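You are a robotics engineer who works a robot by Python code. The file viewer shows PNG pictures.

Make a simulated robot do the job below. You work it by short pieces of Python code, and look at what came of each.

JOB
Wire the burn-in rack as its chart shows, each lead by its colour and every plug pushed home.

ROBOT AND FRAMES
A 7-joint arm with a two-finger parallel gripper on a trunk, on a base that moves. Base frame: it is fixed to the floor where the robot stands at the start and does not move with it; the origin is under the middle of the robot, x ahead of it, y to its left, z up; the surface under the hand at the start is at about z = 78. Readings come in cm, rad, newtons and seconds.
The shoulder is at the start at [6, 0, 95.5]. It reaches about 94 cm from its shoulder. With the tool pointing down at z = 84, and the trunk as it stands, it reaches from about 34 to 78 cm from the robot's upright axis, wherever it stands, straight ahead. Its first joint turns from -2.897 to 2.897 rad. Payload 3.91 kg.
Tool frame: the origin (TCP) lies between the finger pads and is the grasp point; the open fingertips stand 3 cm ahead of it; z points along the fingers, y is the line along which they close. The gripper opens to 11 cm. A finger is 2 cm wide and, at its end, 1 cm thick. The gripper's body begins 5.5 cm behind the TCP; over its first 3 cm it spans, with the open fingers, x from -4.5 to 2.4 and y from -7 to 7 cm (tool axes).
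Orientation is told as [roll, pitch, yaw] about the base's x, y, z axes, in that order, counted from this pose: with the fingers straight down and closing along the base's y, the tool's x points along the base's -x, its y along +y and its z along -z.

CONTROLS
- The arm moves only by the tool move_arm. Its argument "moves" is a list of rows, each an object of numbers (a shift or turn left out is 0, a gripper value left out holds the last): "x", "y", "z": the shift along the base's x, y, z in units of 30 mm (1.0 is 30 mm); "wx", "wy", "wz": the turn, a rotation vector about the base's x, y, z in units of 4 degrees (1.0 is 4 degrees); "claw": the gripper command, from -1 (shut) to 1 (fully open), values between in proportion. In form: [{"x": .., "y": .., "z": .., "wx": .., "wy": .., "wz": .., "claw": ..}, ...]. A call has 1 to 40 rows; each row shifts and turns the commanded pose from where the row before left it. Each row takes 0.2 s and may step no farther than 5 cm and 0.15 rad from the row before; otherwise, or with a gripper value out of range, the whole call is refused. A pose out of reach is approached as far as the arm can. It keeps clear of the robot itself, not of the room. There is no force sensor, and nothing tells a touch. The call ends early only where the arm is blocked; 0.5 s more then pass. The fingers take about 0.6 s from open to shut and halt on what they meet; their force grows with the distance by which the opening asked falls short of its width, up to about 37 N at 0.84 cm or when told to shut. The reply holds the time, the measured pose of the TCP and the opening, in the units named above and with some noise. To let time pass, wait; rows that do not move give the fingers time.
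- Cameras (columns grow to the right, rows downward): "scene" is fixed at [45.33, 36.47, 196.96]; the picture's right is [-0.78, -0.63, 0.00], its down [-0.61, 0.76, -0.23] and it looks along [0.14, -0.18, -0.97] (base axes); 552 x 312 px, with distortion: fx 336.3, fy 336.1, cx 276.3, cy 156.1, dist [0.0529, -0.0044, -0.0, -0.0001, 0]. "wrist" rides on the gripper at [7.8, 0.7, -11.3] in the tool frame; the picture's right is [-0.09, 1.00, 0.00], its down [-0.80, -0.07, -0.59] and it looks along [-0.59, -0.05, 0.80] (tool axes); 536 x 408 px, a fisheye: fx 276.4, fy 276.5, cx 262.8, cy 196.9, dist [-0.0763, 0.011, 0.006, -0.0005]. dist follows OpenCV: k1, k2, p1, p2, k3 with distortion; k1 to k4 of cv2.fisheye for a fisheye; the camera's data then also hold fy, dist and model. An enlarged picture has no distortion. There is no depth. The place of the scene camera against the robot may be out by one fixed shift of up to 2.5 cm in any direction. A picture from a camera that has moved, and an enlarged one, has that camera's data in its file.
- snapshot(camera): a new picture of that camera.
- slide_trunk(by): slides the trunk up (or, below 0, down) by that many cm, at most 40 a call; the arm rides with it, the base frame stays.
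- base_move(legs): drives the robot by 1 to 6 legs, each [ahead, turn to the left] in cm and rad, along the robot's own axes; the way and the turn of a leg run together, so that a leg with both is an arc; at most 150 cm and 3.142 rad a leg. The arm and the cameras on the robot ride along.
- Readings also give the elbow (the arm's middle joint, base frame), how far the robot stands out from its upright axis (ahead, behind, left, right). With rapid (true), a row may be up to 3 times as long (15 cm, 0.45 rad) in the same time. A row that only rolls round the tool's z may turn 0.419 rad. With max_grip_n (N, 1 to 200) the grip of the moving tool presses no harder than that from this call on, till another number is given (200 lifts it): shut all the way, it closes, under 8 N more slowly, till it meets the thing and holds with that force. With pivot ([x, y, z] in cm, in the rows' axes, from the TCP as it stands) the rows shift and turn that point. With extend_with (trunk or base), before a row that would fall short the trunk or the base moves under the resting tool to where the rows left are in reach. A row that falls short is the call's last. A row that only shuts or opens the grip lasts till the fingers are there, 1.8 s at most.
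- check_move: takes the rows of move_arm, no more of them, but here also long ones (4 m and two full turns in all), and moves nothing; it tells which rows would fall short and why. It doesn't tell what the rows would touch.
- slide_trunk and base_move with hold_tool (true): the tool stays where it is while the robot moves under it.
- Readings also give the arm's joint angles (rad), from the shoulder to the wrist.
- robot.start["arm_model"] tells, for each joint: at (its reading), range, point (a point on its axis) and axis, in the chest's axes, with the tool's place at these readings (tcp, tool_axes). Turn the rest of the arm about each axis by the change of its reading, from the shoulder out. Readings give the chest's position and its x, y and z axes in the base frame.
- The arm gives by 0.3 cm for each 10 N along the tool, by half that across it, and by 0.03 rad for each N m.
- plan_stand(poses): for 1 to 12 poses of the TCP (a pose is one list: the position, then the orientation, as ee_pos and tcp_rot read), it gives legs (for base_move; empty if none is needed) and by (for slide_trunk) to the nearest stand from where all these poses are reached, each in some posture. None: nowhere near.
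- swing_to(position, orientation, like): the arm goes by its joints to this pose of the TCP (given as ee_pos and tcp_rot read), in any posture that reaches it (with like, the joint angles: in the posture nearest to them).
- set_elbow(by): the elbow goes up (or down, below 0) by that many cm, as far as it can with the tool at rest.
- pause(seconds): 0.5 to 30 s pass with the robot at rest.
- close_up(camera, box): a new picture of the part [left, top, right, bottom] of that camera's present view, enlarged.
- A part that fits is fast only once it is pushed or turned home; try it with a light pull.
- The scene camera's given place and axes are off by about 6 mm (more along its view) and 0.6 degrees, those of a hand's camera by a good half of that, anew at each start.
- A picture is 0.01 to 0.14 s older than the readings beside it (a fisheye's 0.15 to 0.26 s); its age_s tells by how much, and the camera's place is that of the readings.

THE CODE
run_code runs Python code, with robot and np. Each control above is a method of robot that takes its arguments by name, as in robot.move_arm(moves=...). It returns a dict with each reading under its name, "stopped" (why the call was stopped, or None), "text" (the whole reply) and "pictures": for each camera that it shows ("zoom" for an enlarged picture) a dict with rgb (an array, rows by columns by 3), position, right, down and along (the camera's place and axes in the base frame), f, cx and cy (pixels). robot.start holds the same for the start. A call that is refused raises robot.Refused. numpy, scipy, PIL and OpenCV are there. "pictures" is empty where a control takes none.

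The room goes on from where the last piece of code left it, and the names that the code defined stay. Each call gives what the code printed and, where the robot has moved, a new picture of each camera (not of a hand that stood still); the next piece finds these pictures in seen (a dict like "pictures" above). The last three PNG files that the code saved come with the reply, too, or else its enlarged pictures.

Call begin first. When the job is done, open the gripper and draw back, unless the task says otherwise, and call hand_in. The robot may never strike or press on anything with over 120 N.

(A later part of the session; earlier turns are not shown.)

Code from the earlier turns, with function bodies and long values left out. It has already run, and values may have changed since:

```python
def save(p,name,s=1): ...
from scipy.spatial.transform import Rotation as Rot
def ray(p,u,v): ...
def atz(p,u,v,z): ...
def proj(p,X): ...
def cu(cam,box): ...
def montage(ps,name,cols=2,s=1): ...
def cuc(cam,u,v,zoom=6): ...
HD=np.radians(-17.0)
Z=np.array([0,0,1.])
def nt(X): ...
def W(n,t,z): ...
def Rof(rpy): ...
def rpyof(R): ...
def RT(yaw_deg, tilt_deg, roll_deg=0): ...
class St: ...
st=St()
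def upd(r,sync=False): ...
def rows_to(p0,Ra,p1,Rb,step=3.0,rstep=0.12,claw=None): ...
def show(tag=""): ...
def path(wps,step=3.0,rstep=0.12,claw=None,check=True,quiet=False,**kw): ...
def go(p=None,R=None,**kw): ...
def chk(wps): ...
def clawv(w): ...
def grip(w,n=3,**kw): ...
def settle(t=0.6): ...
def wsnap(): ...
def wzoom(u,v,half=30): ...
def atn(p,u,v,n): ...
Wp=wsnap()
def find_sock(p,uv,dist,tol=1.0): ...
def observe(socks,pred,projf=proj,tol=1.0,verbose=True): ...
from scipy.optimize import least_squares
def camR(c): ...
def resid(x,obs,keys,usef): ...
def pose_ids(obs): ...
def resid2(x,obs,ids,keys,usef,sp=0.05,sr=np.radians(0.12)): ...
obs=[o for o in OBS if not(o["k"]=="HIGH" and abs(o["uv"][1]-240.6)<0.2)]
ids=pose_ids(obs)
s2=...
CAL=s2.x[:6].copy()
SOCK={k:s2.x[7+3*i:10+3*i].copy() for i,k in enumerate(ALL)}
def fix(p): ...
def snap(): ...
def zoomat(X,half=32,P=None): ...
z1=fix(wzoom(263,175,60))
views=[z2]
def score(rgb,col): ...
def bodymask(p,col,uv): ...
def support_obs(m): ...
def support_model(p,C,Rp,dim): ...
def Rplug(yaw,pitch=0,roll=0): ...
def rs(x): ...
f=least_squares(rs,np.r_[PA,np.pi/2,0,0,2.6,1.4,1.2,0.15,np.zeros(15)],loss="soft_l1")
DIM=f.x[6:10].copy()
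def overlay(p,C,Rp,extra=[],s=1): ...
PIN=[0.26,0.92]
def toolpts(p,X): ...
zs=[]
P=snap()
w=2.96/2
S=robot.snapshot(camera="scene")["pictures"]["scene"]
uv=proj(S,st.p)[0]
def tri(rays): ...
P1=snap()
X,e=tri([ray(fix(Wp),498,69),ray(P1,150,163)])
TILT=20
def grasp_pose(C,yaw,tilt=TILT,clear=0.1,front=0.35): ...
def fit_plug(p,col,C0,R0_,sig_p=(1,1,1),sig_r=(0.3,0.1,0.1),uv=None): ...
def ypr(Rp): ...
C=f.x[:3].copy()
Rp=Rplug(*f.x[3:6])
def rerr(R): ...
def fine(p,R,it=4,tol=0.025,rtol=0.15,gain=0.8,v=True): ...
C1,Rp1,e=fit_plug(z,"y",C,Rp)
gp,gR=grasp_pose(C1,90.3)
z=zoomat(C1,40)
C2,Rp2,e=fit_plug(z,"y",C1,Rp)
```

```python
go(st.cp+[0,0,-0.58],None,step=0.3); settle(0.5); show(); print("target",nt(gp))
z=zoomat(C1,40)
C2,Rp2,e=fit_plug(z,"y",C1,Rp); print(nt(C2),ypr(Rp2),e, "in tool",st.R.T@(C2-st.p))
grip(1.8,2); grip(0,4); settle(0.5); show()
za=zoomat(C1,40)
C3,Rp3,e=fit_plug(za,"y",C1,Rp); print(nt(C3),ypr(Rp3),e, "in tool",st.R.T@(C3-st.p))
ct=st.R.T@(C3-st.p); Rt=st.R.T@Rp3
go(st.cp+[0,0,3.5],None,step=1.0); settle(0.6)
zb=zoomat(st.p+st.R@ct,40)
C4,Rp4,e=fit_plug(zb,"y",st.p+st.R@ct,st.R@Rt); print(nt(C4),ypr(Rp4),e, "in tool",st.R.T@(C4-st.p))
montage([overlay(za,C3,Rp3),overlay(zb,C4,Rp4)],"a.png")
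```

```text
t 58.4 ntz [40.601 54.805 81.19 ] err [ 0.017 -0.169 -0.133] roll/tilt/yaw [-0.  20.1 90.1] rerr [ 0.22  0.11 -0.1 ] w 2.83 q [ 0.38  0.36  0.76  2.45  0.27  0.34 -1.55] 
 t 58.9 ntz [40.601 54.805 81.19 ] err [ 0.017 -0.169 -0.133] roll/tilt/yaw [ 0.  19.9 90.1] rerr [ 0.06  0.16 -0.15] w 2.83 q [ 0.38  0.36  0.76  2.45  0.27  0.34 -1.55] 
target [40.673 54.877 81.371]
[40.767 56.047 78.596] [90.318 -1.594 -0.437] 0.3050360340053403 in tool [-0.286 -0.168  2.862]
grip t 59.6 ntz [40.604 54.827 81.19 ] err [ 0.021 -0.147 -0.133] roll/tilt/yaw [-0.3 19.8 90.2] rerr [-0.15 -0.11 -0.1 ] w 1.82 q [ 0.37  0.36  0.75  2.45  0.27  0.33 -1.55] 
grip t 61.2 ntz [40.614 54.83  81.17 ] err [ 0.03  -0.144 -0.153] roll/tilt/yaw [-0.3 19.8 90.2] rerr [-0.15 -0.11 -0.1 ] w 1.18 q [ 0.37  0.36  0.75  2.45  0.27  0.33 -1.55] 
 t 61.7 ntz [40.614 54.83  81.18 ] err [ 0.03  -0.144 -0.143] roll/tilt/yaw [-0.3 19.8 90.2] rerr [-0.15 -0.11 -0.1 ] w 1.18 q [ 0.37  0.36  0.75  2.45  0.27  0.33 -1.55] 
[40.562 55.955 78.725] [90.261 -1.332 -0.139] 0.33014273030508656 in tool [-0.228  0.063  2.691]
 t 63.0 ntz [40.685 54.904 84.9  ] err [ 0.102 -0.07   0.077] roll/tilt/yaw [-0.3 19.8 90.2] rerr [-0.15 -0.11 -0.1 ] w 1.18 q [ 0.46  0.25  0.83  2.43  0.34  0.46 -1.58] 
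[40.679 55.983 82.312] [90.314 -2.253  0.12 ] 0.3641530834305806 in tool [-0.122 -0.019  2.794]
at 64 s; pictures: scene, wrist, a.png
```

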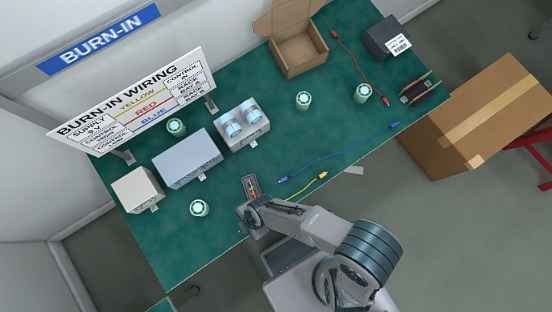

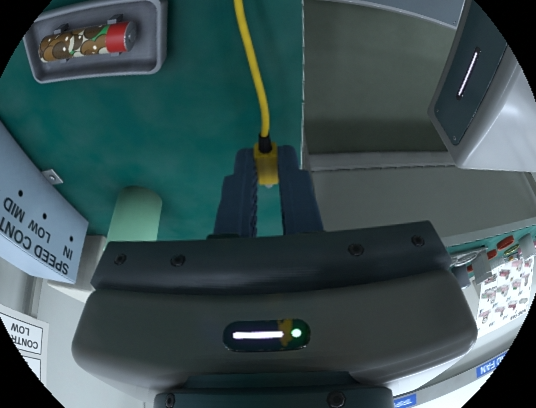

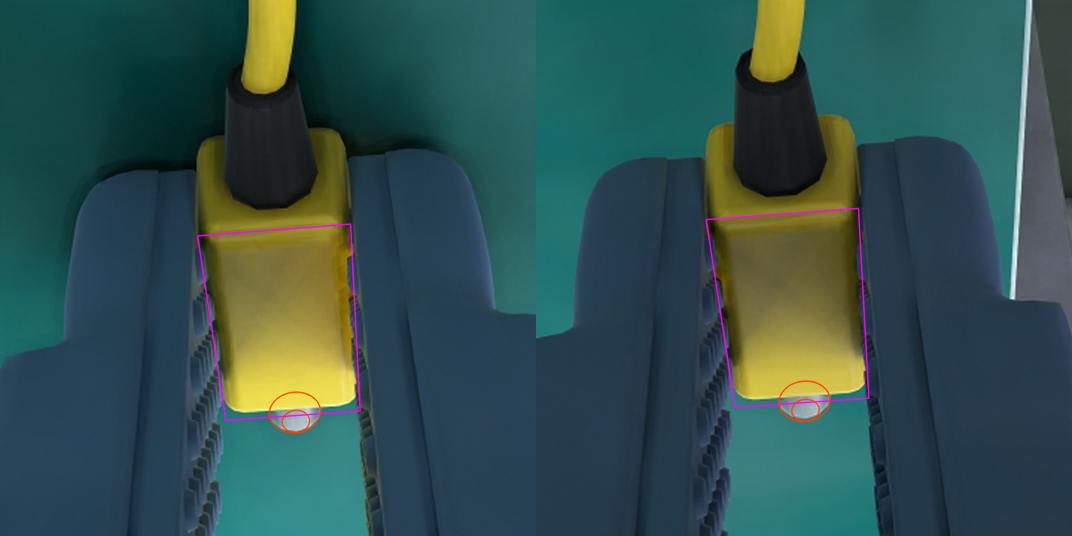

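```python
def incam(p,X): return camR(p).T@(X-p["position"])
for p in [z,za,zb]+views:
    print(p["tR"].T@(p["position"]-p["tp"]), np.degrees(Rot.from_matrix(p["tR"].T@camR(p)).as_rotvec()), p["f"],p["cx"],p["cy"])
print(incam(za,C3),incam(zb,C4))
for i in range(4):
    r=settle(0.5); P=snap(); print(st.p,r["tcp_rot"],P["position"],P["along"])
```

```text
[  7.953   0.262 -11.545] [-27.98  -30.041  91.21 ] 1779.9 232.6 489.0
[  7.978   0.404 -11.619] [-28.05  -29.957  91.322] 1782.9 252.6 488.9
[  8.108   0.351 -11.581] [-27.961 -30.017  91.336] 1782.9 225.8 476.0
[  8.026   0.369 -11.398] [-27.85  -29.97   91.254] 1392.9 247.2 1184.9
[  7.98    0.172 -11.554] [-28.005 -30.01   91.235] 1426.3 114.2 1063.2
[  8.122   0.281 -11.682] [-27.812 -30.112  91.144] 1698.0 259.3 937.4
[  8.312   0.364 -11.558] [-27.859 -30.014  91.314] 1816.2 136.3 787.0
[  8.153   0.349 -11.558] [-27.841 -29.864  91.462] 1719.8 98.1 877.1
[ 0.26  -1.954 16.381] [ 0.26  -1.968 16.448]
[54.93 40.64 84.9 ] [-0.006, -0.345, 1.278] [51.195 29.707 93.054] [ 0.289  0.781 -0.554]
[54.93 40.64 84.9 ] [-0.006, -0.345, 1.278] [51.195 29.707 93.054] [ 0.289  0.781 -0.554]
[54.93 40.64 84.9 ] [-0.006, -0.345, 1.278] [51.195 29.707 93.054] [ 0.289  0.781 -0.554]
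[54.93 40.64 84.9 ] [-0.006, -0.345, 1.278] [51.195 29.707 93.054] [ 0.289  0.781 -0.554]
at 66 s; pictures: scene, wrist
```

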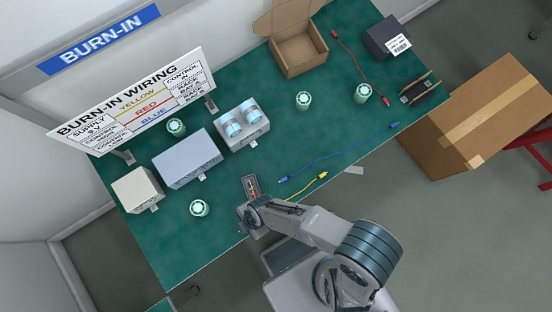

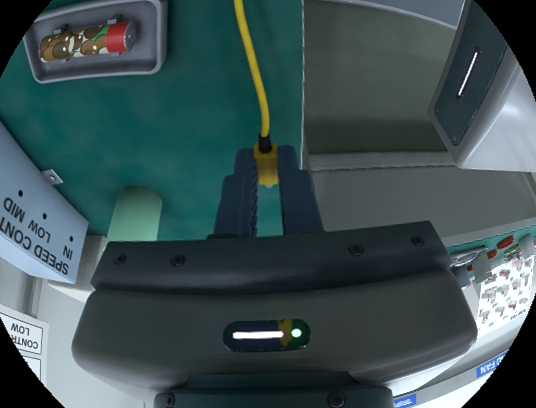

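```python
cposes=[(W(56,38,98),RT(0,25)),(W(52,45,92),RT(0,35)),(W(55,44,93),RT(35,20)),(W(55,46,94),RT(-35,20)),(W(56,57,95),RT(0,10,15)),(W(54,57,93),RT(0,35,-15)),(W(56,70,94),RT(-25,25)),(W(57,72,93),RT(20,25)),(W(57,74,94),RT(0,15)),(W(55,62,102),RT(0,15))]
first=[obs[ids.index(i)] for i in range(10)]
E=s2.x[31:].reshape(-1,6)
A=[];B=[];D=[];RA=[];RB=[]
for o,(cp,cR),e in zip(first,cposes,E):
    Rc=camR(o["cam"]); pc=o["cam"]["position"]+Rc@(CAL[:3]+e[:3]); Rc2=Rc@Rot.from_rotvec(CAL[3:]+e[3:]).as_matrix()
    A.append(cR.T@(pc-cp)); B.append(o["tR"].T@(pc-o["tp"])); RA.append(cR.T@Rc2); RB.append(o["tR"].T@Rc2)
A=np.array(A);B=np.array(B)
print("cmd",A.mean(0),A.std(0),"read",B.mean(0),B.std(0))
for RR in(RA,RB):
    m=Rot.from_matrix(RR).mean(); print(np.degrees(m.as_rotvec()),np.degrees((Rot.from_matrix(RR)*m.inv()).as_rotvec()).std(0))
CP=(A.mean(0)+B.mean(0))/2; CR=Rot.from_matrix(RA+RB).mean().as_matrix()
def cam2tool(c): return CP+CR@c
print("plug in tool",cam2tool(incam(za,C3)),cam2tool(incam(zb,C4)))
```

```text
cmd [  7.994   0.319 -11.504] [0.051 0.079 0.057] read [  7.958   0.321 -11.511] [0.065 0.089 0.094]
[-27.774 -30.039  91.305] [0.094 0.102 0.158]
[-27.912 -30.027  91.36 ] [0.055 0.051 0.058]
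plug in tool [-0.207 -0.07   2.814] [-0.236 -0.073  2.876]
at 66 s; pictures: none, as the robot has not moved
```

```python
H=St()
H.col="y"; H.cc=(incam(za,C3)+incam(zb,C4))/2
H.Rc=camR(za).T@Rplug(np.radians(90.3))   # plug axes in camera frame, from the table (pitch 0, roll 0)
H.ct=cam2tool(H.cc); H.Rt=CR@H.Rc
print(np.degrees(Rot.from_matrix(H.Rt@(RT(0,20).T@Rplug(0)).T).as_rotvec()))
def tool_for(C,yaw,pitch=0):
    R=Rplug(np.radians(yaw),np.radians(pitch))@H.Rt.T; return (np.array(C)-R@H.ct,R)
wps=[tool_for(W(42,68,82.3),90),tool_for(W(44,75,82.3),55),tool_for(W(49,78,82.3),20),tool_for(W(55,76.5,82.3),0.3)]
chk(wps+[tool_for(W(63.6,75.4,82.15),0.3)])
path(wps,step=1.5,rstep=0.1); settle(0.5)
```

```text
[-0.205 -0.144 -0.019]
every row is in reach
 t 71.5 ntz [53.702 76.493 84.92 ] err [-0.123 -0.082  0.02 ] roll/tilt/yaw [-0.1 20.3  0.3] rerr [ 0.   -0.45  0.1 ] w 1.18 q [-1.16  0.61 -0.44  1.76  0.    0.56  0.76]
at 72 s; pictures: scene, wrist
```

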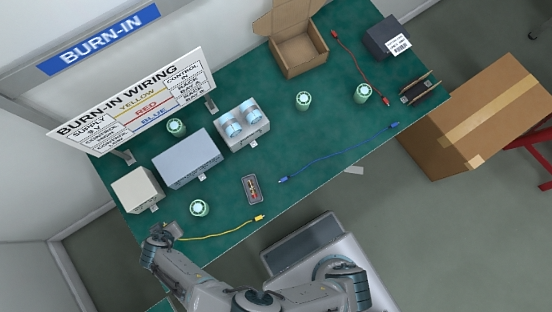

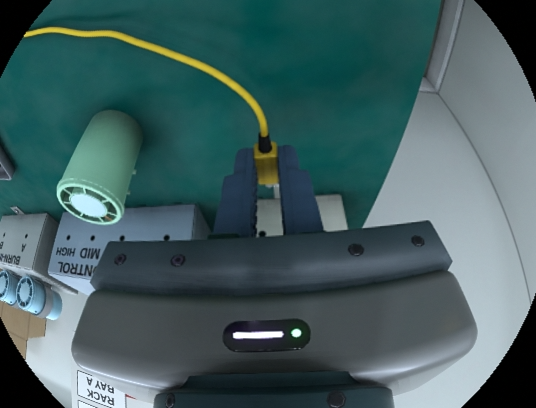

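```python
FY=0.32  # face normal yaw, deg
FN=Rplug(np.radians(FY))[:,0]; FT=Rplug(np.radians(FY))[:,1]
def setpose(p,pos,Rc):
    p=dict(p); p["position"]=pos; p["right"],p["down"],p["along"]=Rc.T; return p
def locate(keys,tol=0.5,v=True):
    P=snap(); ob=[]; zs={}
    for k in keys:
        uv=proj(P,SOCK[k])[0]
        if not(40<uv[0]<500 and 25<uv[1]<233): continue
        z=fix(wzoom(uv[0],uv[1],32)); zs[k]=z
        b=find_sock(z,proj(z,SOCK[k])[0],(SOCK[k]-z["position"])@z["along"],tol)
        if b is None: 
            if v: print("  no",k)
            continue
        ob.append((k,(b[1]-[z["cx"],z["cy"]])/z["f"],b))
    p0=(P["position"]*2+st.cp+st.cR@CP+st.p+st.R@CP)/4
    Rc0=Rot.from_matrix([camR(P),st.R@CR]).mean().as_matrix()
    def rs(x):
        Rc=Rc0@Rot.from_rotvec(x[3:]).as_matrix(); o=[]
        for k,m,b in ob:
            c=Rc.T@(SOCK[k]-p0-x[:3]); o+=list((c[:2]/c[2]-m)*c[2]/0.005)
        return np.r_[o,x[:3]/0.12,x[3:]/np.radians(0.08)]
    f=least_squares(rs,np.zeros(6))
    pos=p0+f.x[:3]; Rc=Rc0@Rot.from_rotvec(f.x[3:]).as_matrix()
    if v: print("  locate",[(k,round(b[2],2),round(b[3],2)) for k,m,b in ob],"shift",nt(f.x[:3]),"rot",np.degrees(f.x[3:]).round(2),"res",rs(f.x)[:2*len(ob)].round(1))
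    return pos,Rc,P,zs,len(ob)
def held(pos,Rc): return pos+Rc@H.cc, Rc@H.Rc
def tipof(C,Rp): return C+Rp[:,0]*(DIM[0]/2+PIN[1])
def sockcirc(k,r=0.33):
    th=np.linspace(0,2*np.pi,40); return SOCK[k]+r*np.outer(np.cos(th),FT)+r*np.outer(np.sin(th),Z)
def measure(k,keys,name="a.png",refit=True):
    pos,Rc,P,zs,n=locate(keys)
    C,Rp=held(pos,Rc); tip=tipof(C,Rp); d=tip-SOCK[k]
    off=np.array([d@FN,d@FT,d[2]])
    P=setpose(P,pos,Rc); uv=proj(P,C+Rp[:,0]*0.8)[0]
    z=setpose(fix(wzoom(uv[0],uv[1],36)),pos,Rc)
    s_=""
    if refit:
        C2,Rp2,e=fit_plug(z,H.col,C,Rp,sig_p=(0.5,0.5,0.5)); s_=f"refit dC {nt(C2-C)} ypr {ypr(Rp2).round(1)} e {e:.2f} dtip {nt(tipof(C2,Rp2)-tip)}"
    print("tip offset (along,left,up)",off,"plug ypr",ypr(Rp).round(2),s_)
    save({"rgb":overlay(z,C,Rp,[(sockcirc(k),(0,255,0))],s=2)},name)
    H.z=z; H.n=n
    return off,C,Rp
def pre(k,gap): return tool_for(SOCK[k]-FN*(gap+PIN[1]+DIM[0]/2),FY)
go(*pre("V9",1.5),step=1.2); settle(0.7)
off,C,Rp=measure("V9",["V9","V5","IN","LOW"])
```

```text
t 73.7 ntz [59.768 75.43  84.58 ] err [-0.191 -0.049 -0.167] roll/tilt/yaw [-0.2 20.1  0.6] rerr [-0.03 -0.2   0.27] w 1.18 q [-1.01  0.69 -0.38  1.61  0.03  0.61  0.65] 
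  locate [('V9', np.float64(0.54), np.float64(0.66)), ('V5', np.float64(0.53), np.float64(0.69)), ('IN', np.float64(0.5), np.float64(0.7)), ('LOW', np.float64(0.46), np.float64(0.74))] shift [-0.036  0.04  -0.02 ] rot [ 0.   -0.01 -0.04] res [ 0.4  0.  -0.2 -0.  -0.2 -0.3  0.   0.3]
tip offset (along,left,up) [-1.506  0.035 -0.101] plug ypr [ 0.52 -0.16  0.01] refit dC [-0.03  -0.001  0.011] ypr [ 0.6 -2.  -0.1] e 0.56 dtip [-0.031  0.001  0.081]
at 74 s; pictures: scene, wrist, a.png
```

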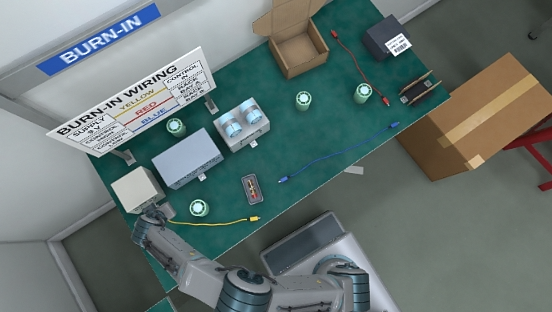

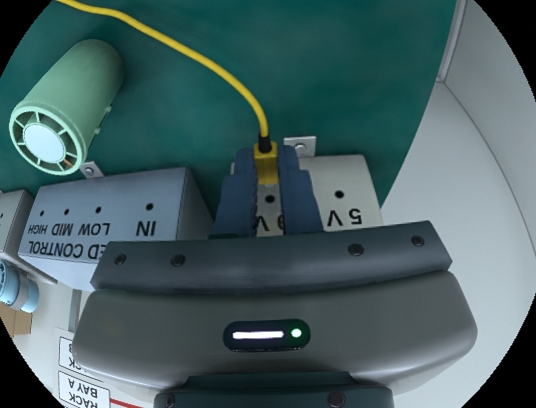

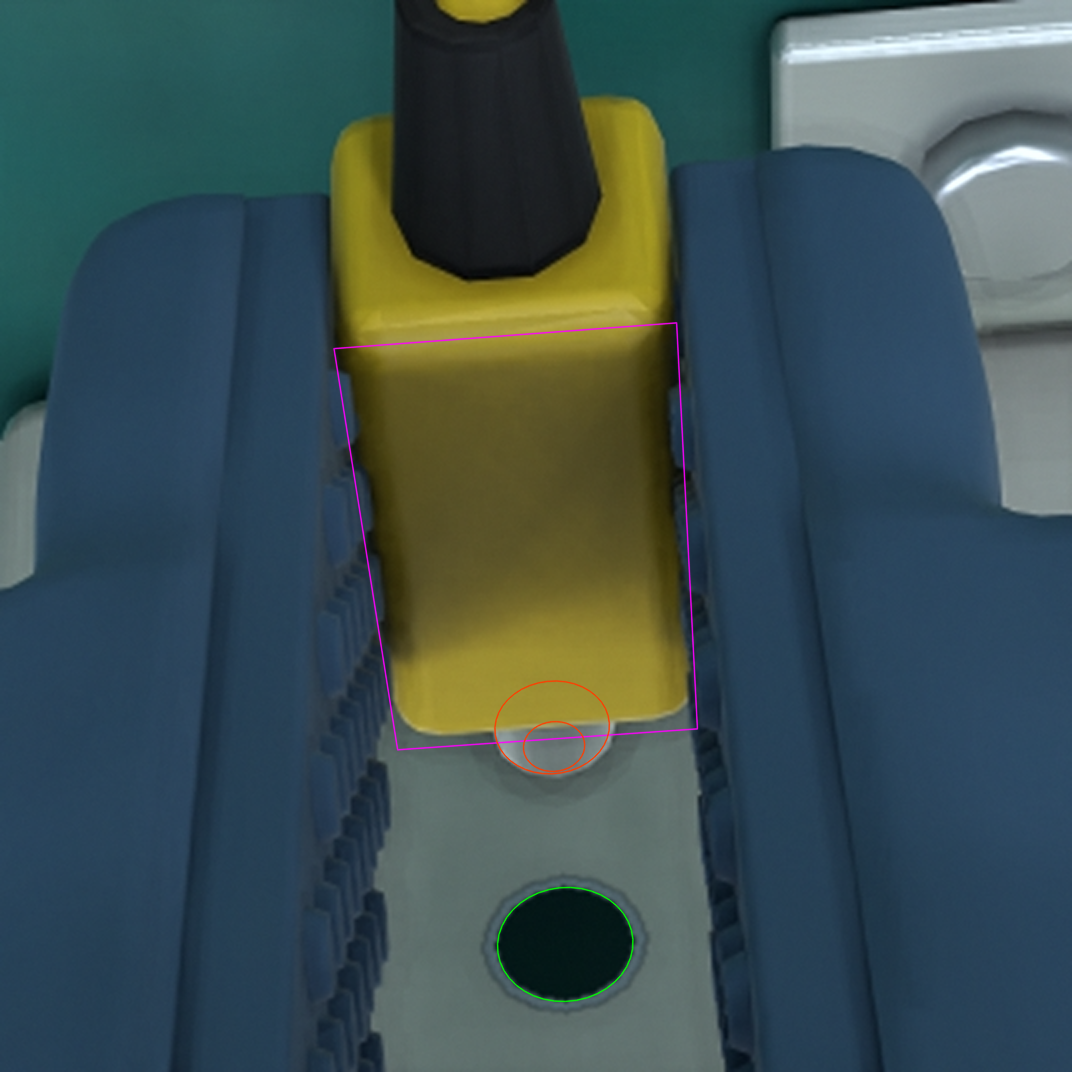

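```python
def nudge(a,l=0,u=0,step=0.3,wait=0.6):
    go(st.cp+FN*a+FT*l+Z*u,None,step=step,quiet=True); settle(wait)
nudge(1.2,-0.035,0.08)
off,C,Rp=measure("V9",["V5","IN","LOW"]); show()
```

```text
locate [('V5', np.float64(0.52), np.float64(0.69)), ('IN', np.float64(0.49), np.float64(0.7)), ('LOW', np.float64(0.45), np.float64(0.75))] shift [-0.002  0.016 -0.05 ] rot [ 0.01  0.06 -0.02] res [ 0.2  0.1 -0.7 -0.5  0.5  0.4]
tip offset (along,left,up) [-0.306 -0.045  0.044] plug ypr [ 0.49 -0.1  -0.01] refit dC [-0.04  -0.001  0.019] ypr [ 0.4 -1.9 -0.4] e 0.64 dtip [-0.041 -0.004  0.087]
 t 76.4 ntz [61.08  75.413 84.74 ] err [-0.079 -0.038 -0.087] roll/tilt/yaw [-0.2 20.   0.3] rerr [-0.07 -0.13  0.02] w 1.18 q [-0.98  0.7  -0.37  1.57  0.04  0.63  0.64]
at 76 s; pictures: scene, wrist, a.png
```

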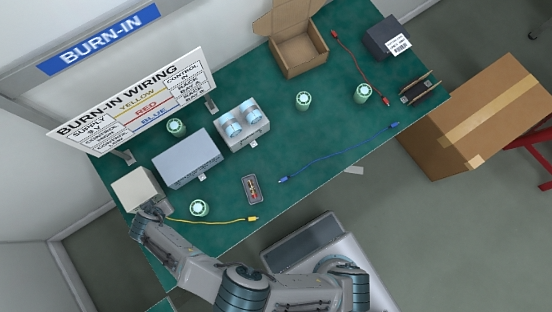

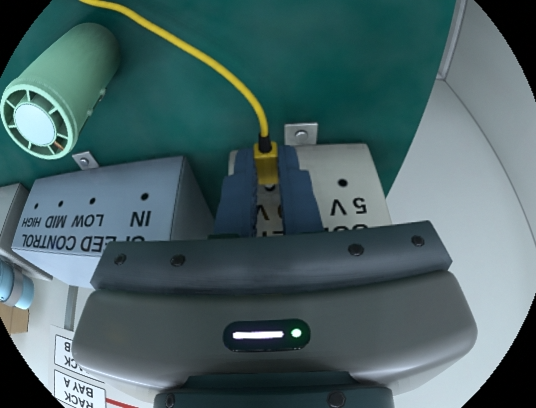

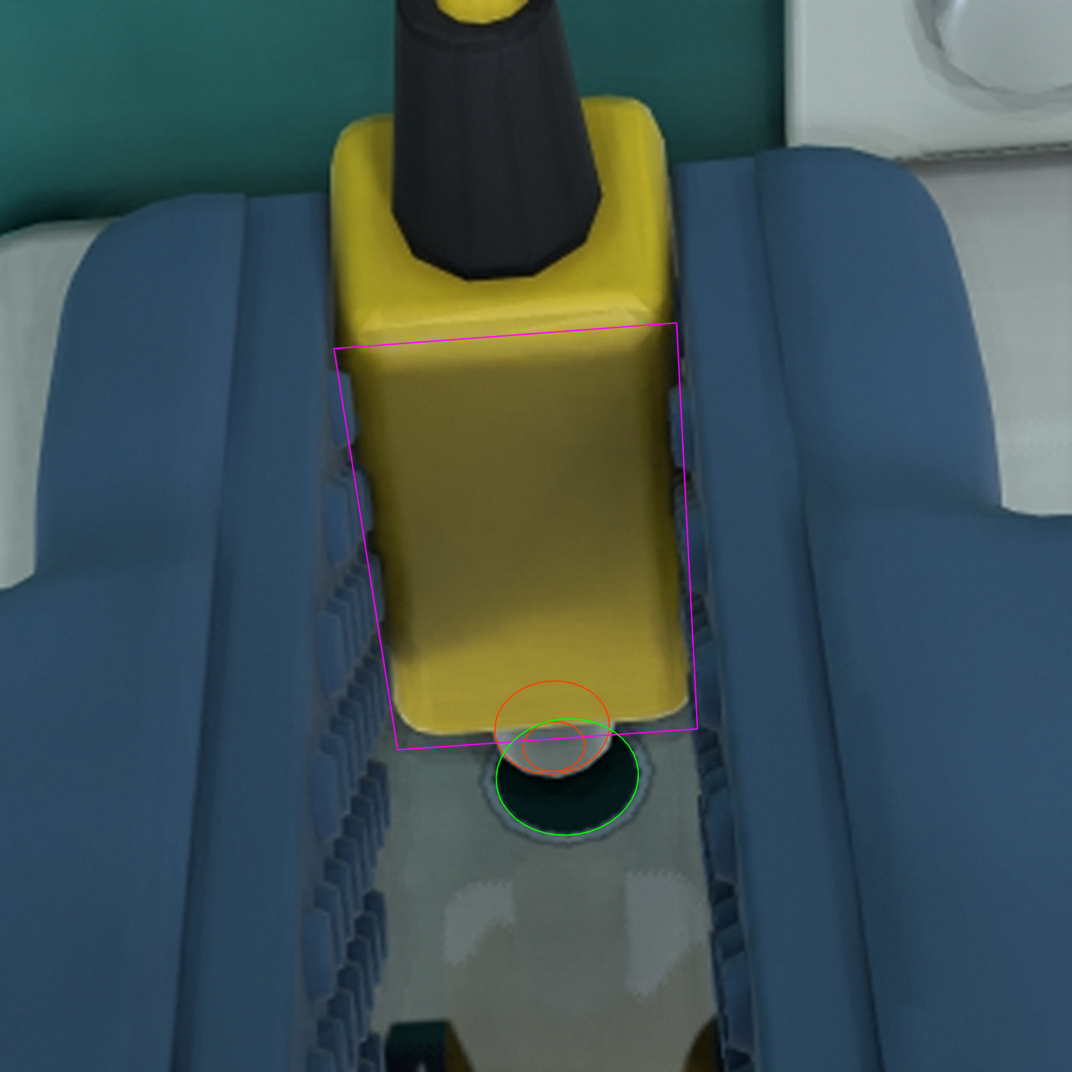

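```python
nudge(0.1,0.04,-0.05)
off,C,Rp=measure("V9",["V5","IN","LOW"])
nudge(0.3)
off,C,Rp=measure("V9",["V5","IN","LOW"],"b.png")
nudge(0.3)
off,C,Rp=measure("V9",["V5","IN","LOW"],"c.png"); show()
```

```text
locate [('V5', np.float64(0.52), np.float64(0.69)), ('IN', np.float64(0.48), np.float64(0.7)), ('LOW', np.float64(0.45), np.float64(0.75))] shift [0.035 0.029 0.014] rot [-0.01  0.05 -0.1 ] res [ 0.1 -0.3 -0.4  0.3  0.3 -0. ]
tip offset (along,left,up) [-0.152  0.002  0.018] plug ypr [ 0.46 -0.23 -0.04] refit dC [-0.042 -0.001  0.019] ypr [ 0.4 -1.8 -0.4] e 0.61 dtip [-0.043 -0.005  0.081]
  locate [('V5', np.float64(0.52), np.float64(0.69)), ('IN', np.float64(0.48), np.float64(0.7)), ('LOW', np.float64(0.44), np.float64(0.75))] shift [ 0.048  0.04  -0.018] rot [-0.    0.02  0.  ] res [ 0.  -0.1 -0.   0.3  0.  -0.2]
tip offset (along,left,up) [ 0.154 -0.003 -0.101] plug ypr [ 0.44  0.05 -0.07] refit dC [-0.044 -0.002  0.017] ypr [ 0.3 -1.1 -0.4] e 0.58 dtip [-0.045 -0.007  0.062]
  locate [('V5', np.float64(0.52), np.float64(0.7)), ('IN', np.float64(0.48), np.float64(0.71)), ('LOW', np.float64(0.44), np.float64(0.76))] shift [ 0.084  0.013 -0.04 ] rot [0.   0.01 0.04] res [-0.  -0.1  0.   0.6  0.  -0.5]
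tip offset (along,left,up) [ 0.326 -0.006 -0.114] plug ypr [ 0.43  0.12 -0.07] refit dC [-0.043 -0.002  0.014] ypr [ 0.3 -1.3 -0.5] e 0.56 dtip [-0.044 -0.008  0.068]
 t 79.8 ntz [61.698 75.341 84.53 ] err [-0.16  -0.154 -0.247] roll/tilt/yaw [-0.4 19.7  0.4] rerr [-0.14  0.2   0.07] w 1.18 q [-0.97  0.72 -0.36  1.54  0.04  0.64  0.63]
at 80 s; pictures: scene, wrist, a.png, b.png, c.png
```

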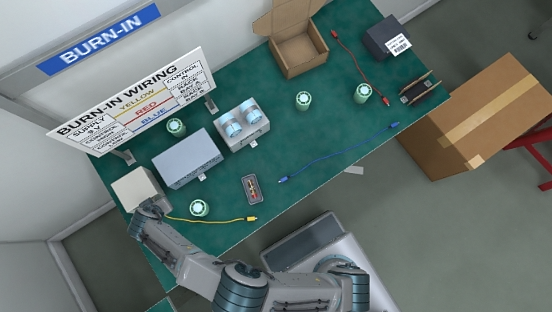

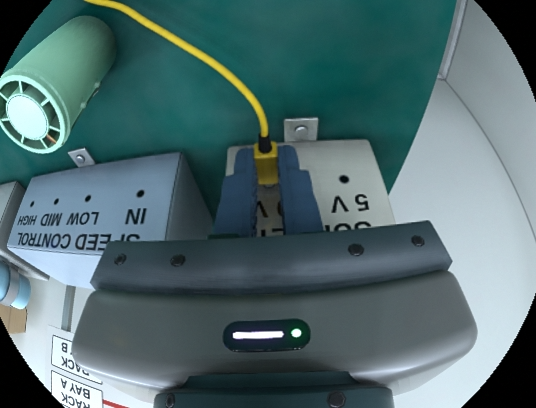

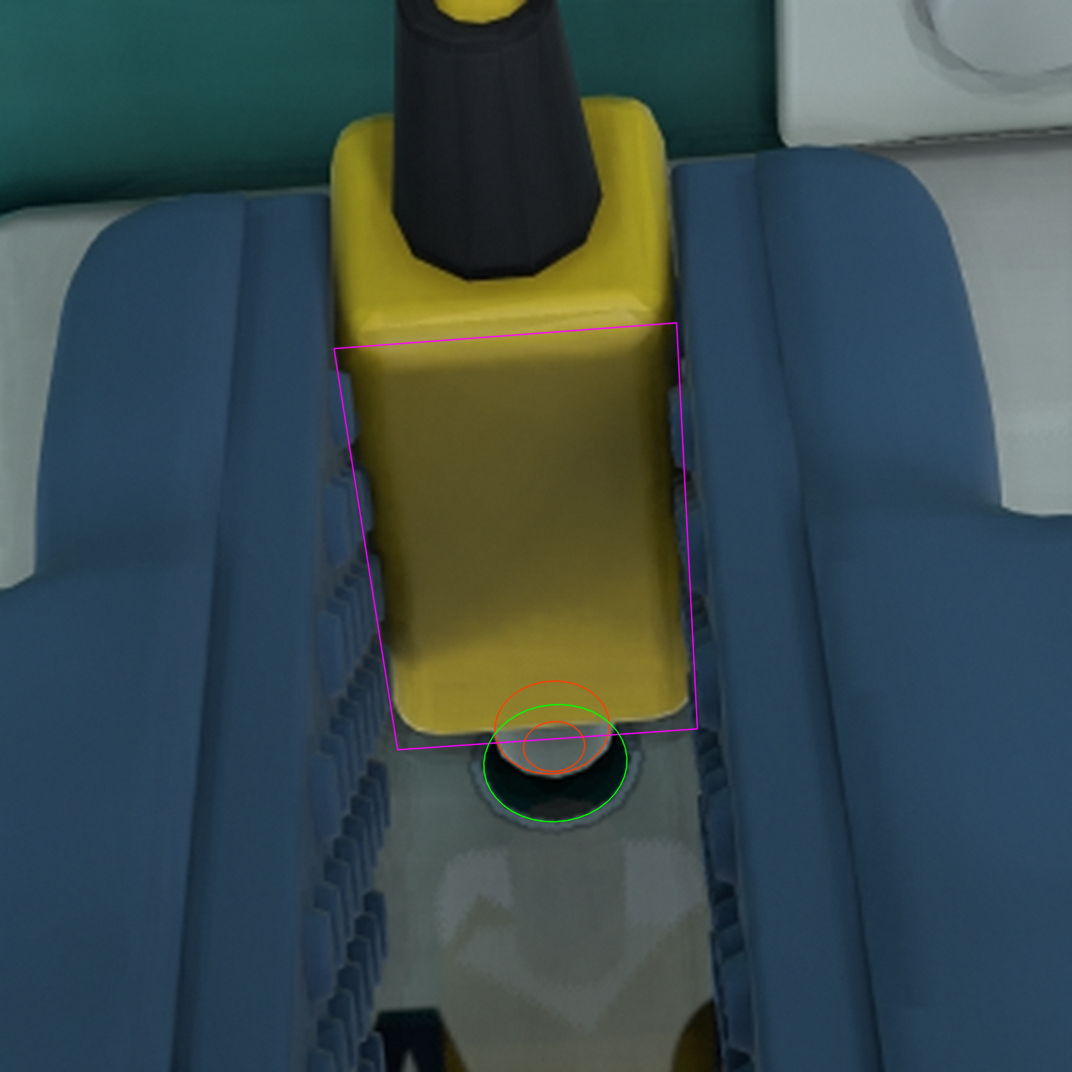

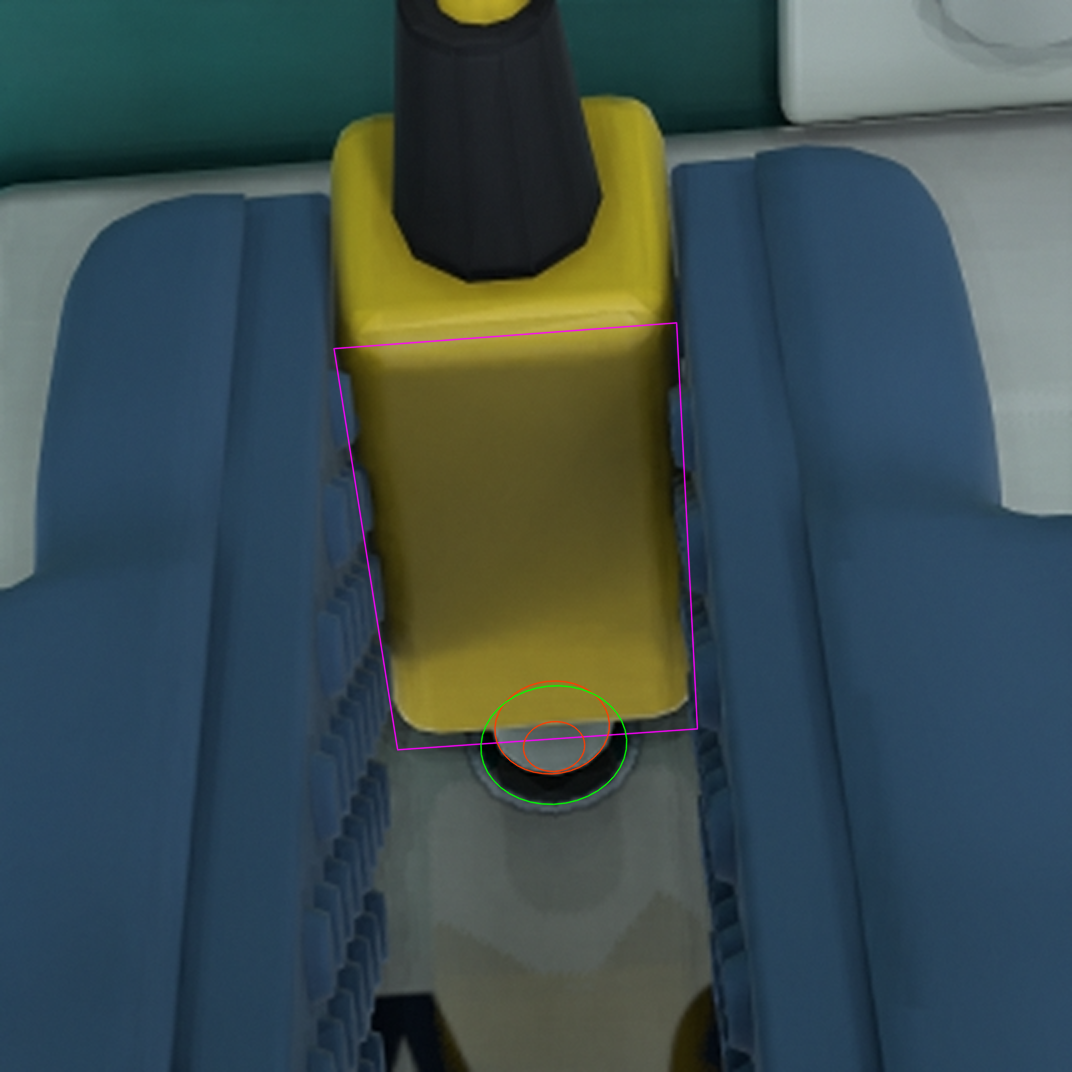

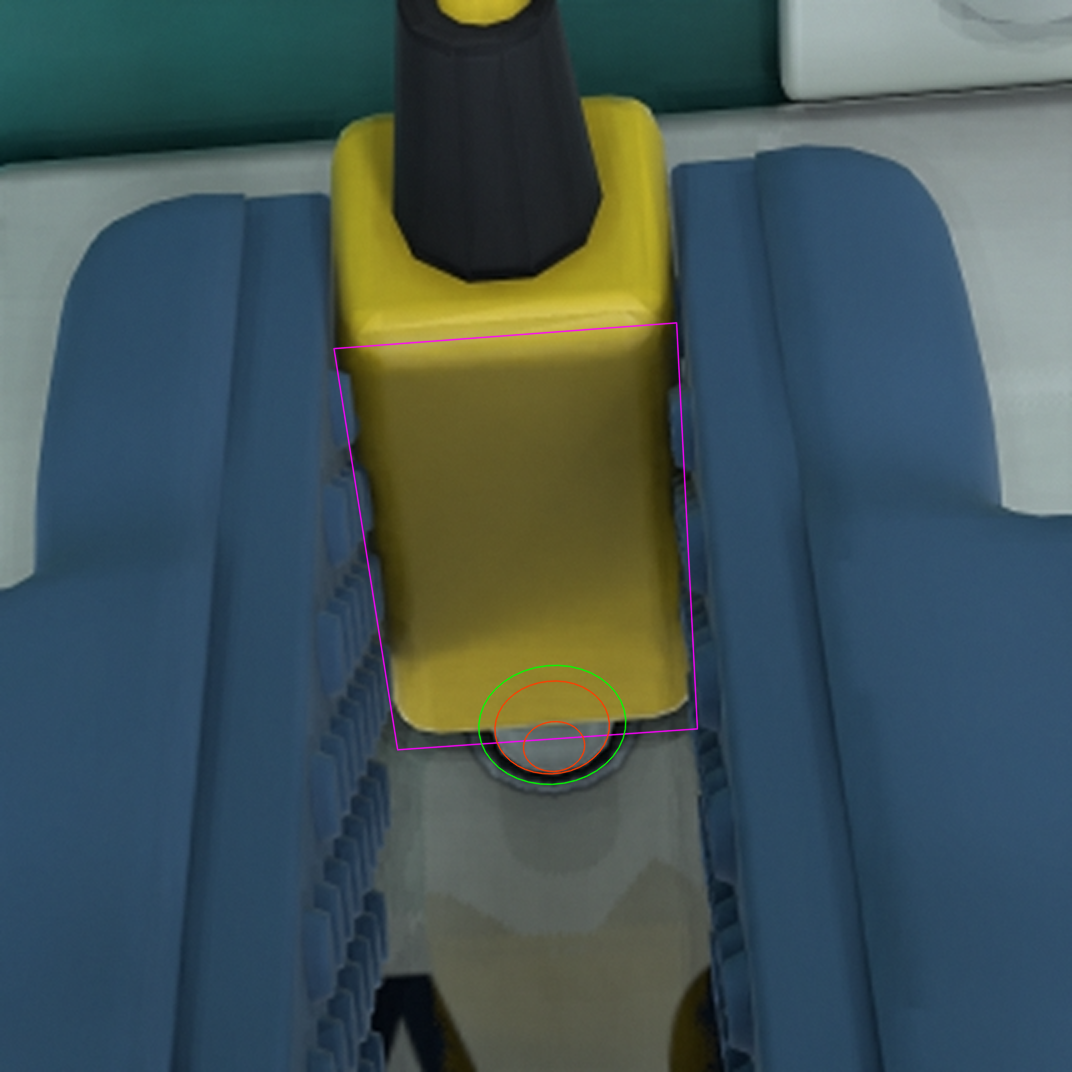

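```python
for nm in "abc":
    nudge(0.25)
    off,C,Rp=measure("V9",["V5","IN","LOW"],nm+".png"); show()
```

```text
locate [('V5', np.float64(0.52), np.float64(0.7)), ('IN', np.float64(0.48), np.float64(0.71)), ('LOW', np.float64(0.44), np.float64(0.76))] shift [ 0.035  0.057 -0.045] rot [ 0.   -0.   -0.01] res [-0.  -0.1  0.2  0.2 -0.1 -0.1]
tip offset (along,left,up) [ 0.441 -0.008 -0.115] plug ypr [ 0.49  0.28 -0.08] refit dC [-0.039 -0.002  0.009] ypr [ 0.3 -1.2 -0.5] e 0.61 dtip [-0.039 -0.009  0.065]
 t 80.9 ntz [61.829 75.391 84.74 ] err [-0.28  -0.105 -0.037] roll/tilt/yaw [-0.3 19.6  0.5] rerr [-0.06  0.29  0.15] w 1.18 q [-0.96  0.72 -0.36  1.53  0.04  0.65  0.62] 
  locate [('V5', np.float64(0.51), np.float64(0.7)), ('IN', np.float64(0.47), np.float64(0.71)), ('LOW', np.float64(0.44), np.float64(0.76))] shift [ 0.004 -0.006 -0.043] rot [ 0.   -0.02  0.02] res [-0.1  0.   0.2  0.1 -0.1 -0.2]
tip offset (along,left,up) [ 0.592 -0.008 -0.113] plug ypr [ 0.5   0.38 -0.11] refit dC [-0.027 -0.003 -0.002] ypr [ 0.4 -1.1 -0.6] e 0.60 dtip [-0.028 -0.008  0.056]
 t 82.1 ntz [62.026 75.431 84.71 ] err [-0.332 -0.067 -0.067] roll/tilt/yaw [-0.3 19.4  0.4] rerr [0.04 0.44 0.11] w 1.18 q [-0.96  0.73 -0.36  1.52  0.04  0.65  0.62] 
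  locate [('V5', np.float64(0.51), np.float64(0.7)), ('IN', np.float64(0.47), np.float64(0.71)), ('LOW', np.float64(0.43), np.float64(0.76))] shift [-0.046  0.029 -0.057] rot [ 0.01 -0.02 -0.03] res [-0.1 -0.3  0.3  0.7 -0.2 -0.4]
tip offset (along,left,up) [ 0.695 -0.003 -0.117] plug ypr [ 0.37  0.62 -0.22] refit dC [-0.017 -0.004 -0.012] ypr [ 0.2 -0.9 -0.7] e 0.66 dtip [-0.017 -0.011  0.047]
 t 83.1 ntz [62.152 75.5   84.73 ] err [-0.457  0.001 -0.047] roll/tilt/yaw [-0.3 19.3  0.4] rerr [0.04 0.62 0.04] w 1.18 q [-0.96  0.73 -0.36  1.52  0.05  0.66  0.62]
at 83 s; pictures: scene, wrist, a.png, b.png, c.png
```

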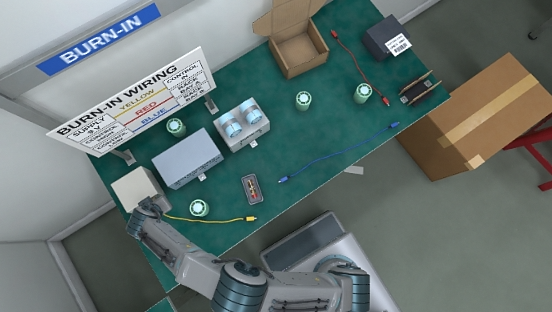

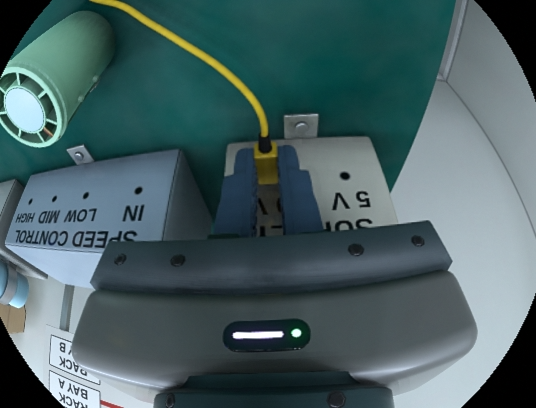

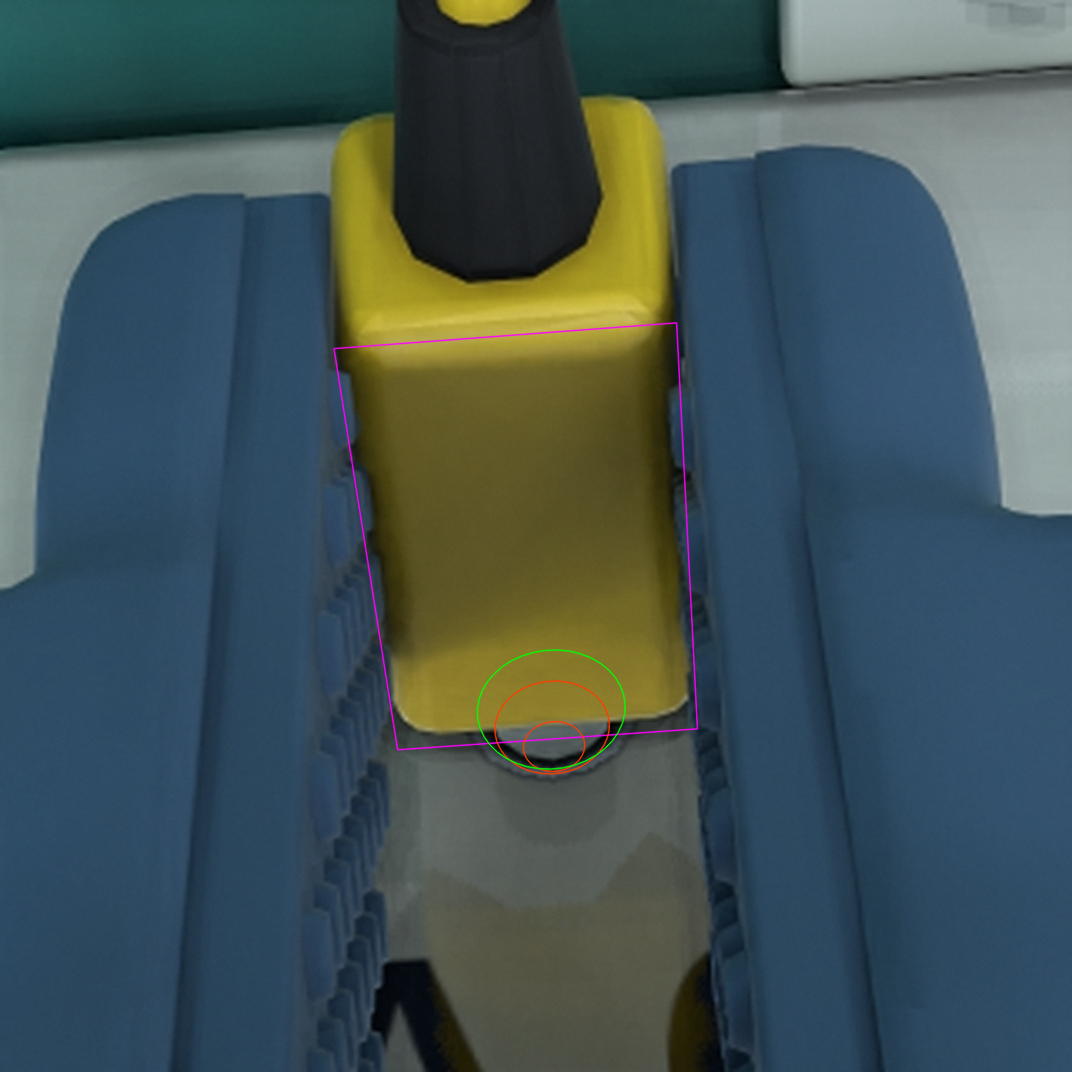

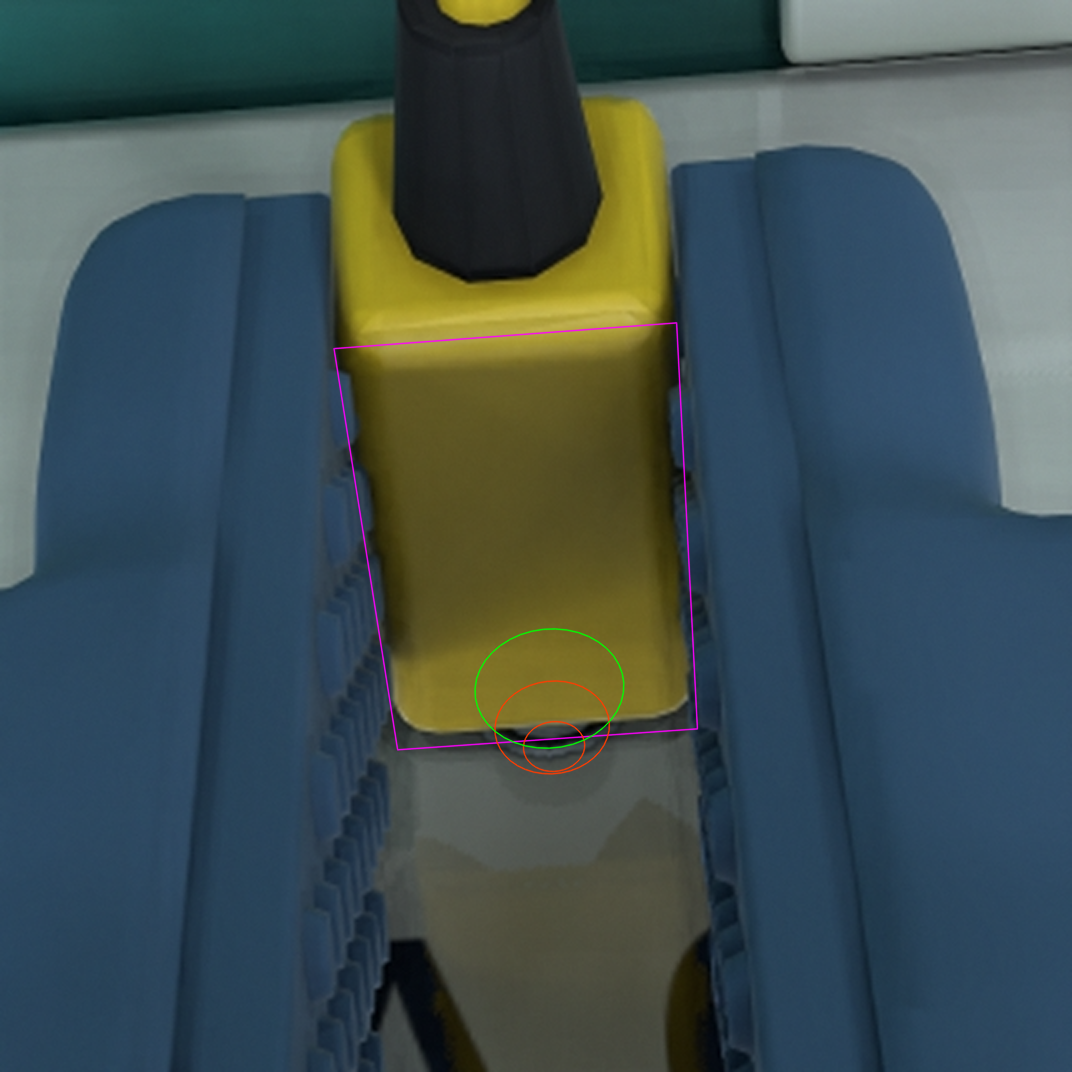

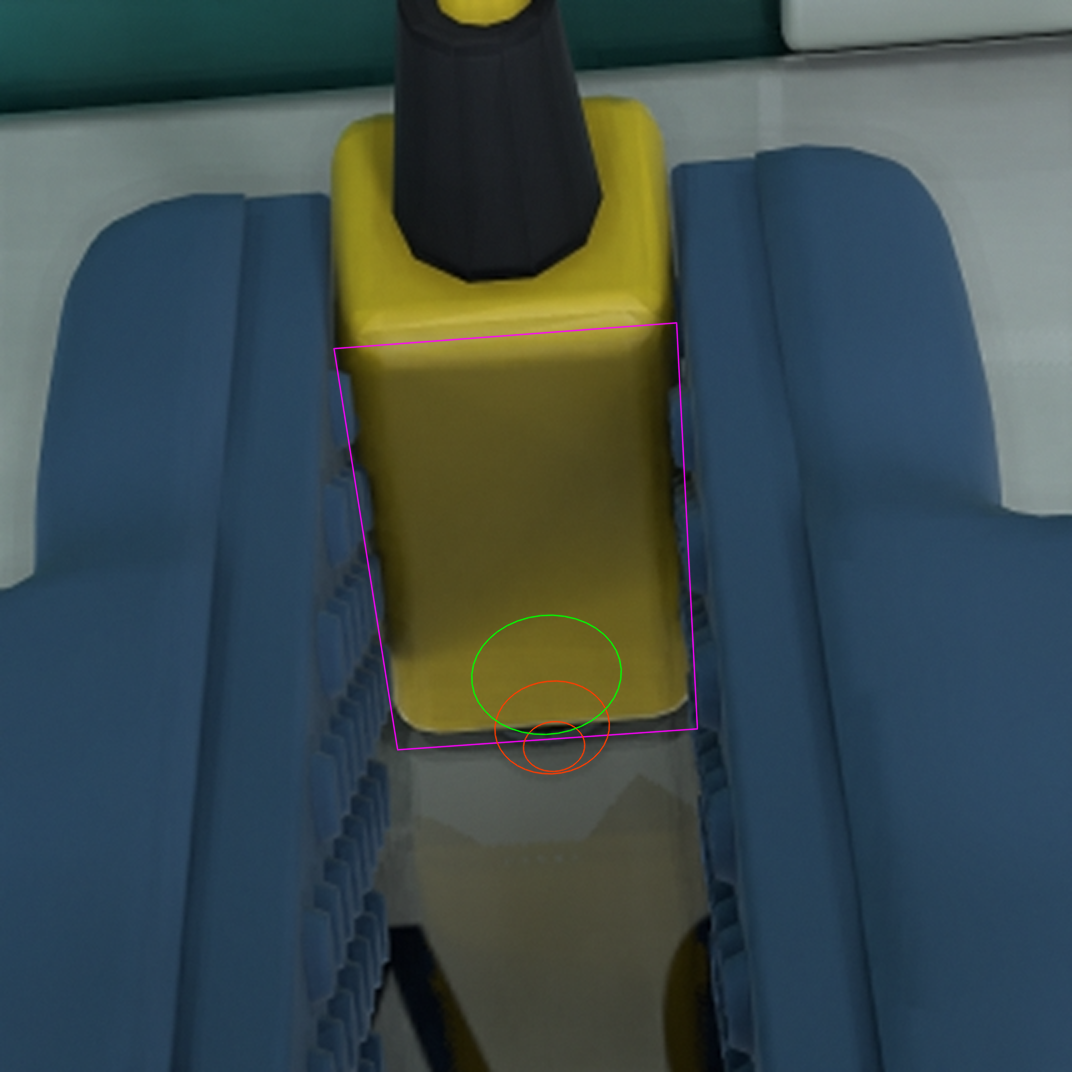

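```python
def nudge(a,l=0,u=0,step=0.3,wait=0.6,pitch=0,yaw=0):
    dR=Rot.from_rotvec(FT*np.radians(pitch)+Z*np.radians(yaw)).as_matrix()
    piv=st.cp+st.cR@(H.ct+H.Rt[:,0]*1.5)
    go(piv+dR@(st.cp-piv)+FN*a+FT*l+Z*u,dR@st.cR,step=step,quiet=True); settle(wait)
def cmd_off(k):
    d=tipof(st.cp+st.cR@H.ct,st.cR@H.Rt)-SOCK[k]; return np.array([d@FN,d@FT,d[2]])
nudge(0.15,0,-0.1,pitch=-0.5)
off,C,Rp=measure("V9",["V5","IN","LOW"],"a.png"); print("cmd",cmd_off("V9"))
for nm in "bc":
    nudge(0.2)
    off,C,Rp=measure("V9",["V5","IN","LOW"],nm+".png"); print("cmd",cmd_off("V9"))
show()
```

```text
locate [('V5', np.float64(0.5), np.float64(0.69)), ('IN', np.float64(0.46), np.float64(0.71)), ('LOW', np.float64(0.43), np.float64(0.76))] shift [0.008 0.054 0.071] rot [-0.01  0.01 -0.02] res [ 0.  -0.1  0.1  0.4 -0.  -0.2]
tip offset (along,left,up) [ 1.009 -0.002 -0.122] plug ypr [ 0.4   0.58 -0.17] refit dC [-0.02  -0.004 -0.009] ypr [ 0.2 -0.9 -0.7] e 0.61 dtip [-0.021 -0.012  0.047]
cmd [ 1.3    0.005 -0.064]
  locate [('V5', np.float64(0.5), np.float64(0.69)), ('IN', np.float64(0.47), np.float64(0.7)), ('LOW', np.float64(0.43), np.float64(0.75))] shift [-0.075  0.031  0.07 ] rot [ 0.    0.04 -0.02] res [ 0.1  0.1 -0.4 -0.4  0.3  0.4]
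tip offset (along,left,up) [ 1.108 -0.002 -0.115] plug ypr [ 0.37  0.13 -0.08] refit dC [-0.022 -0.004 -0.009] ypr [ 0.2 -1.2 -0.6] e 0.63 dtip [-0.022 -0.012  0.042]
cmd [ 1.5    0.005 -0.064]
  locate [('V5', np.float64(0.51), np.float64(0.7)), ('IN', np.float64(0.47), np.float64(0.71)), ('LOW', np.float64(0.43), np.float64(0.76))] shift [-0.069 -0.005  0.068] rot [-0.    0.01  0.  ] res [ 0.1 -0.  -0.2  0.2  0.1 -0.1]
tip offset (along,left,up) [ 1.106 -0.007 -0.124] plug ypr [ 0.37  0.4  -0.13] refit dC [-0.023 -0.005 -0.009] ypr [ 0.1 -0.8 -0.6] e 0.58 dtip [-0.023 -0.015  0.036]
cmd [ 1.7    0.005 -0.064]
 t 86.4 ntz [62.501 75.45  84.54 ] err [-0.635 -0.051 -0.114] roll/tilt/yaw [-0.4 19.5  0.4] rerr [0.07 0.89 0.07] w 1.18 q [-0.95  0.74 -0.36  1.5   0.05  0.66  0.62]
at 86 s; pictures: scene, wrist, a.png, b.png, c.png
```

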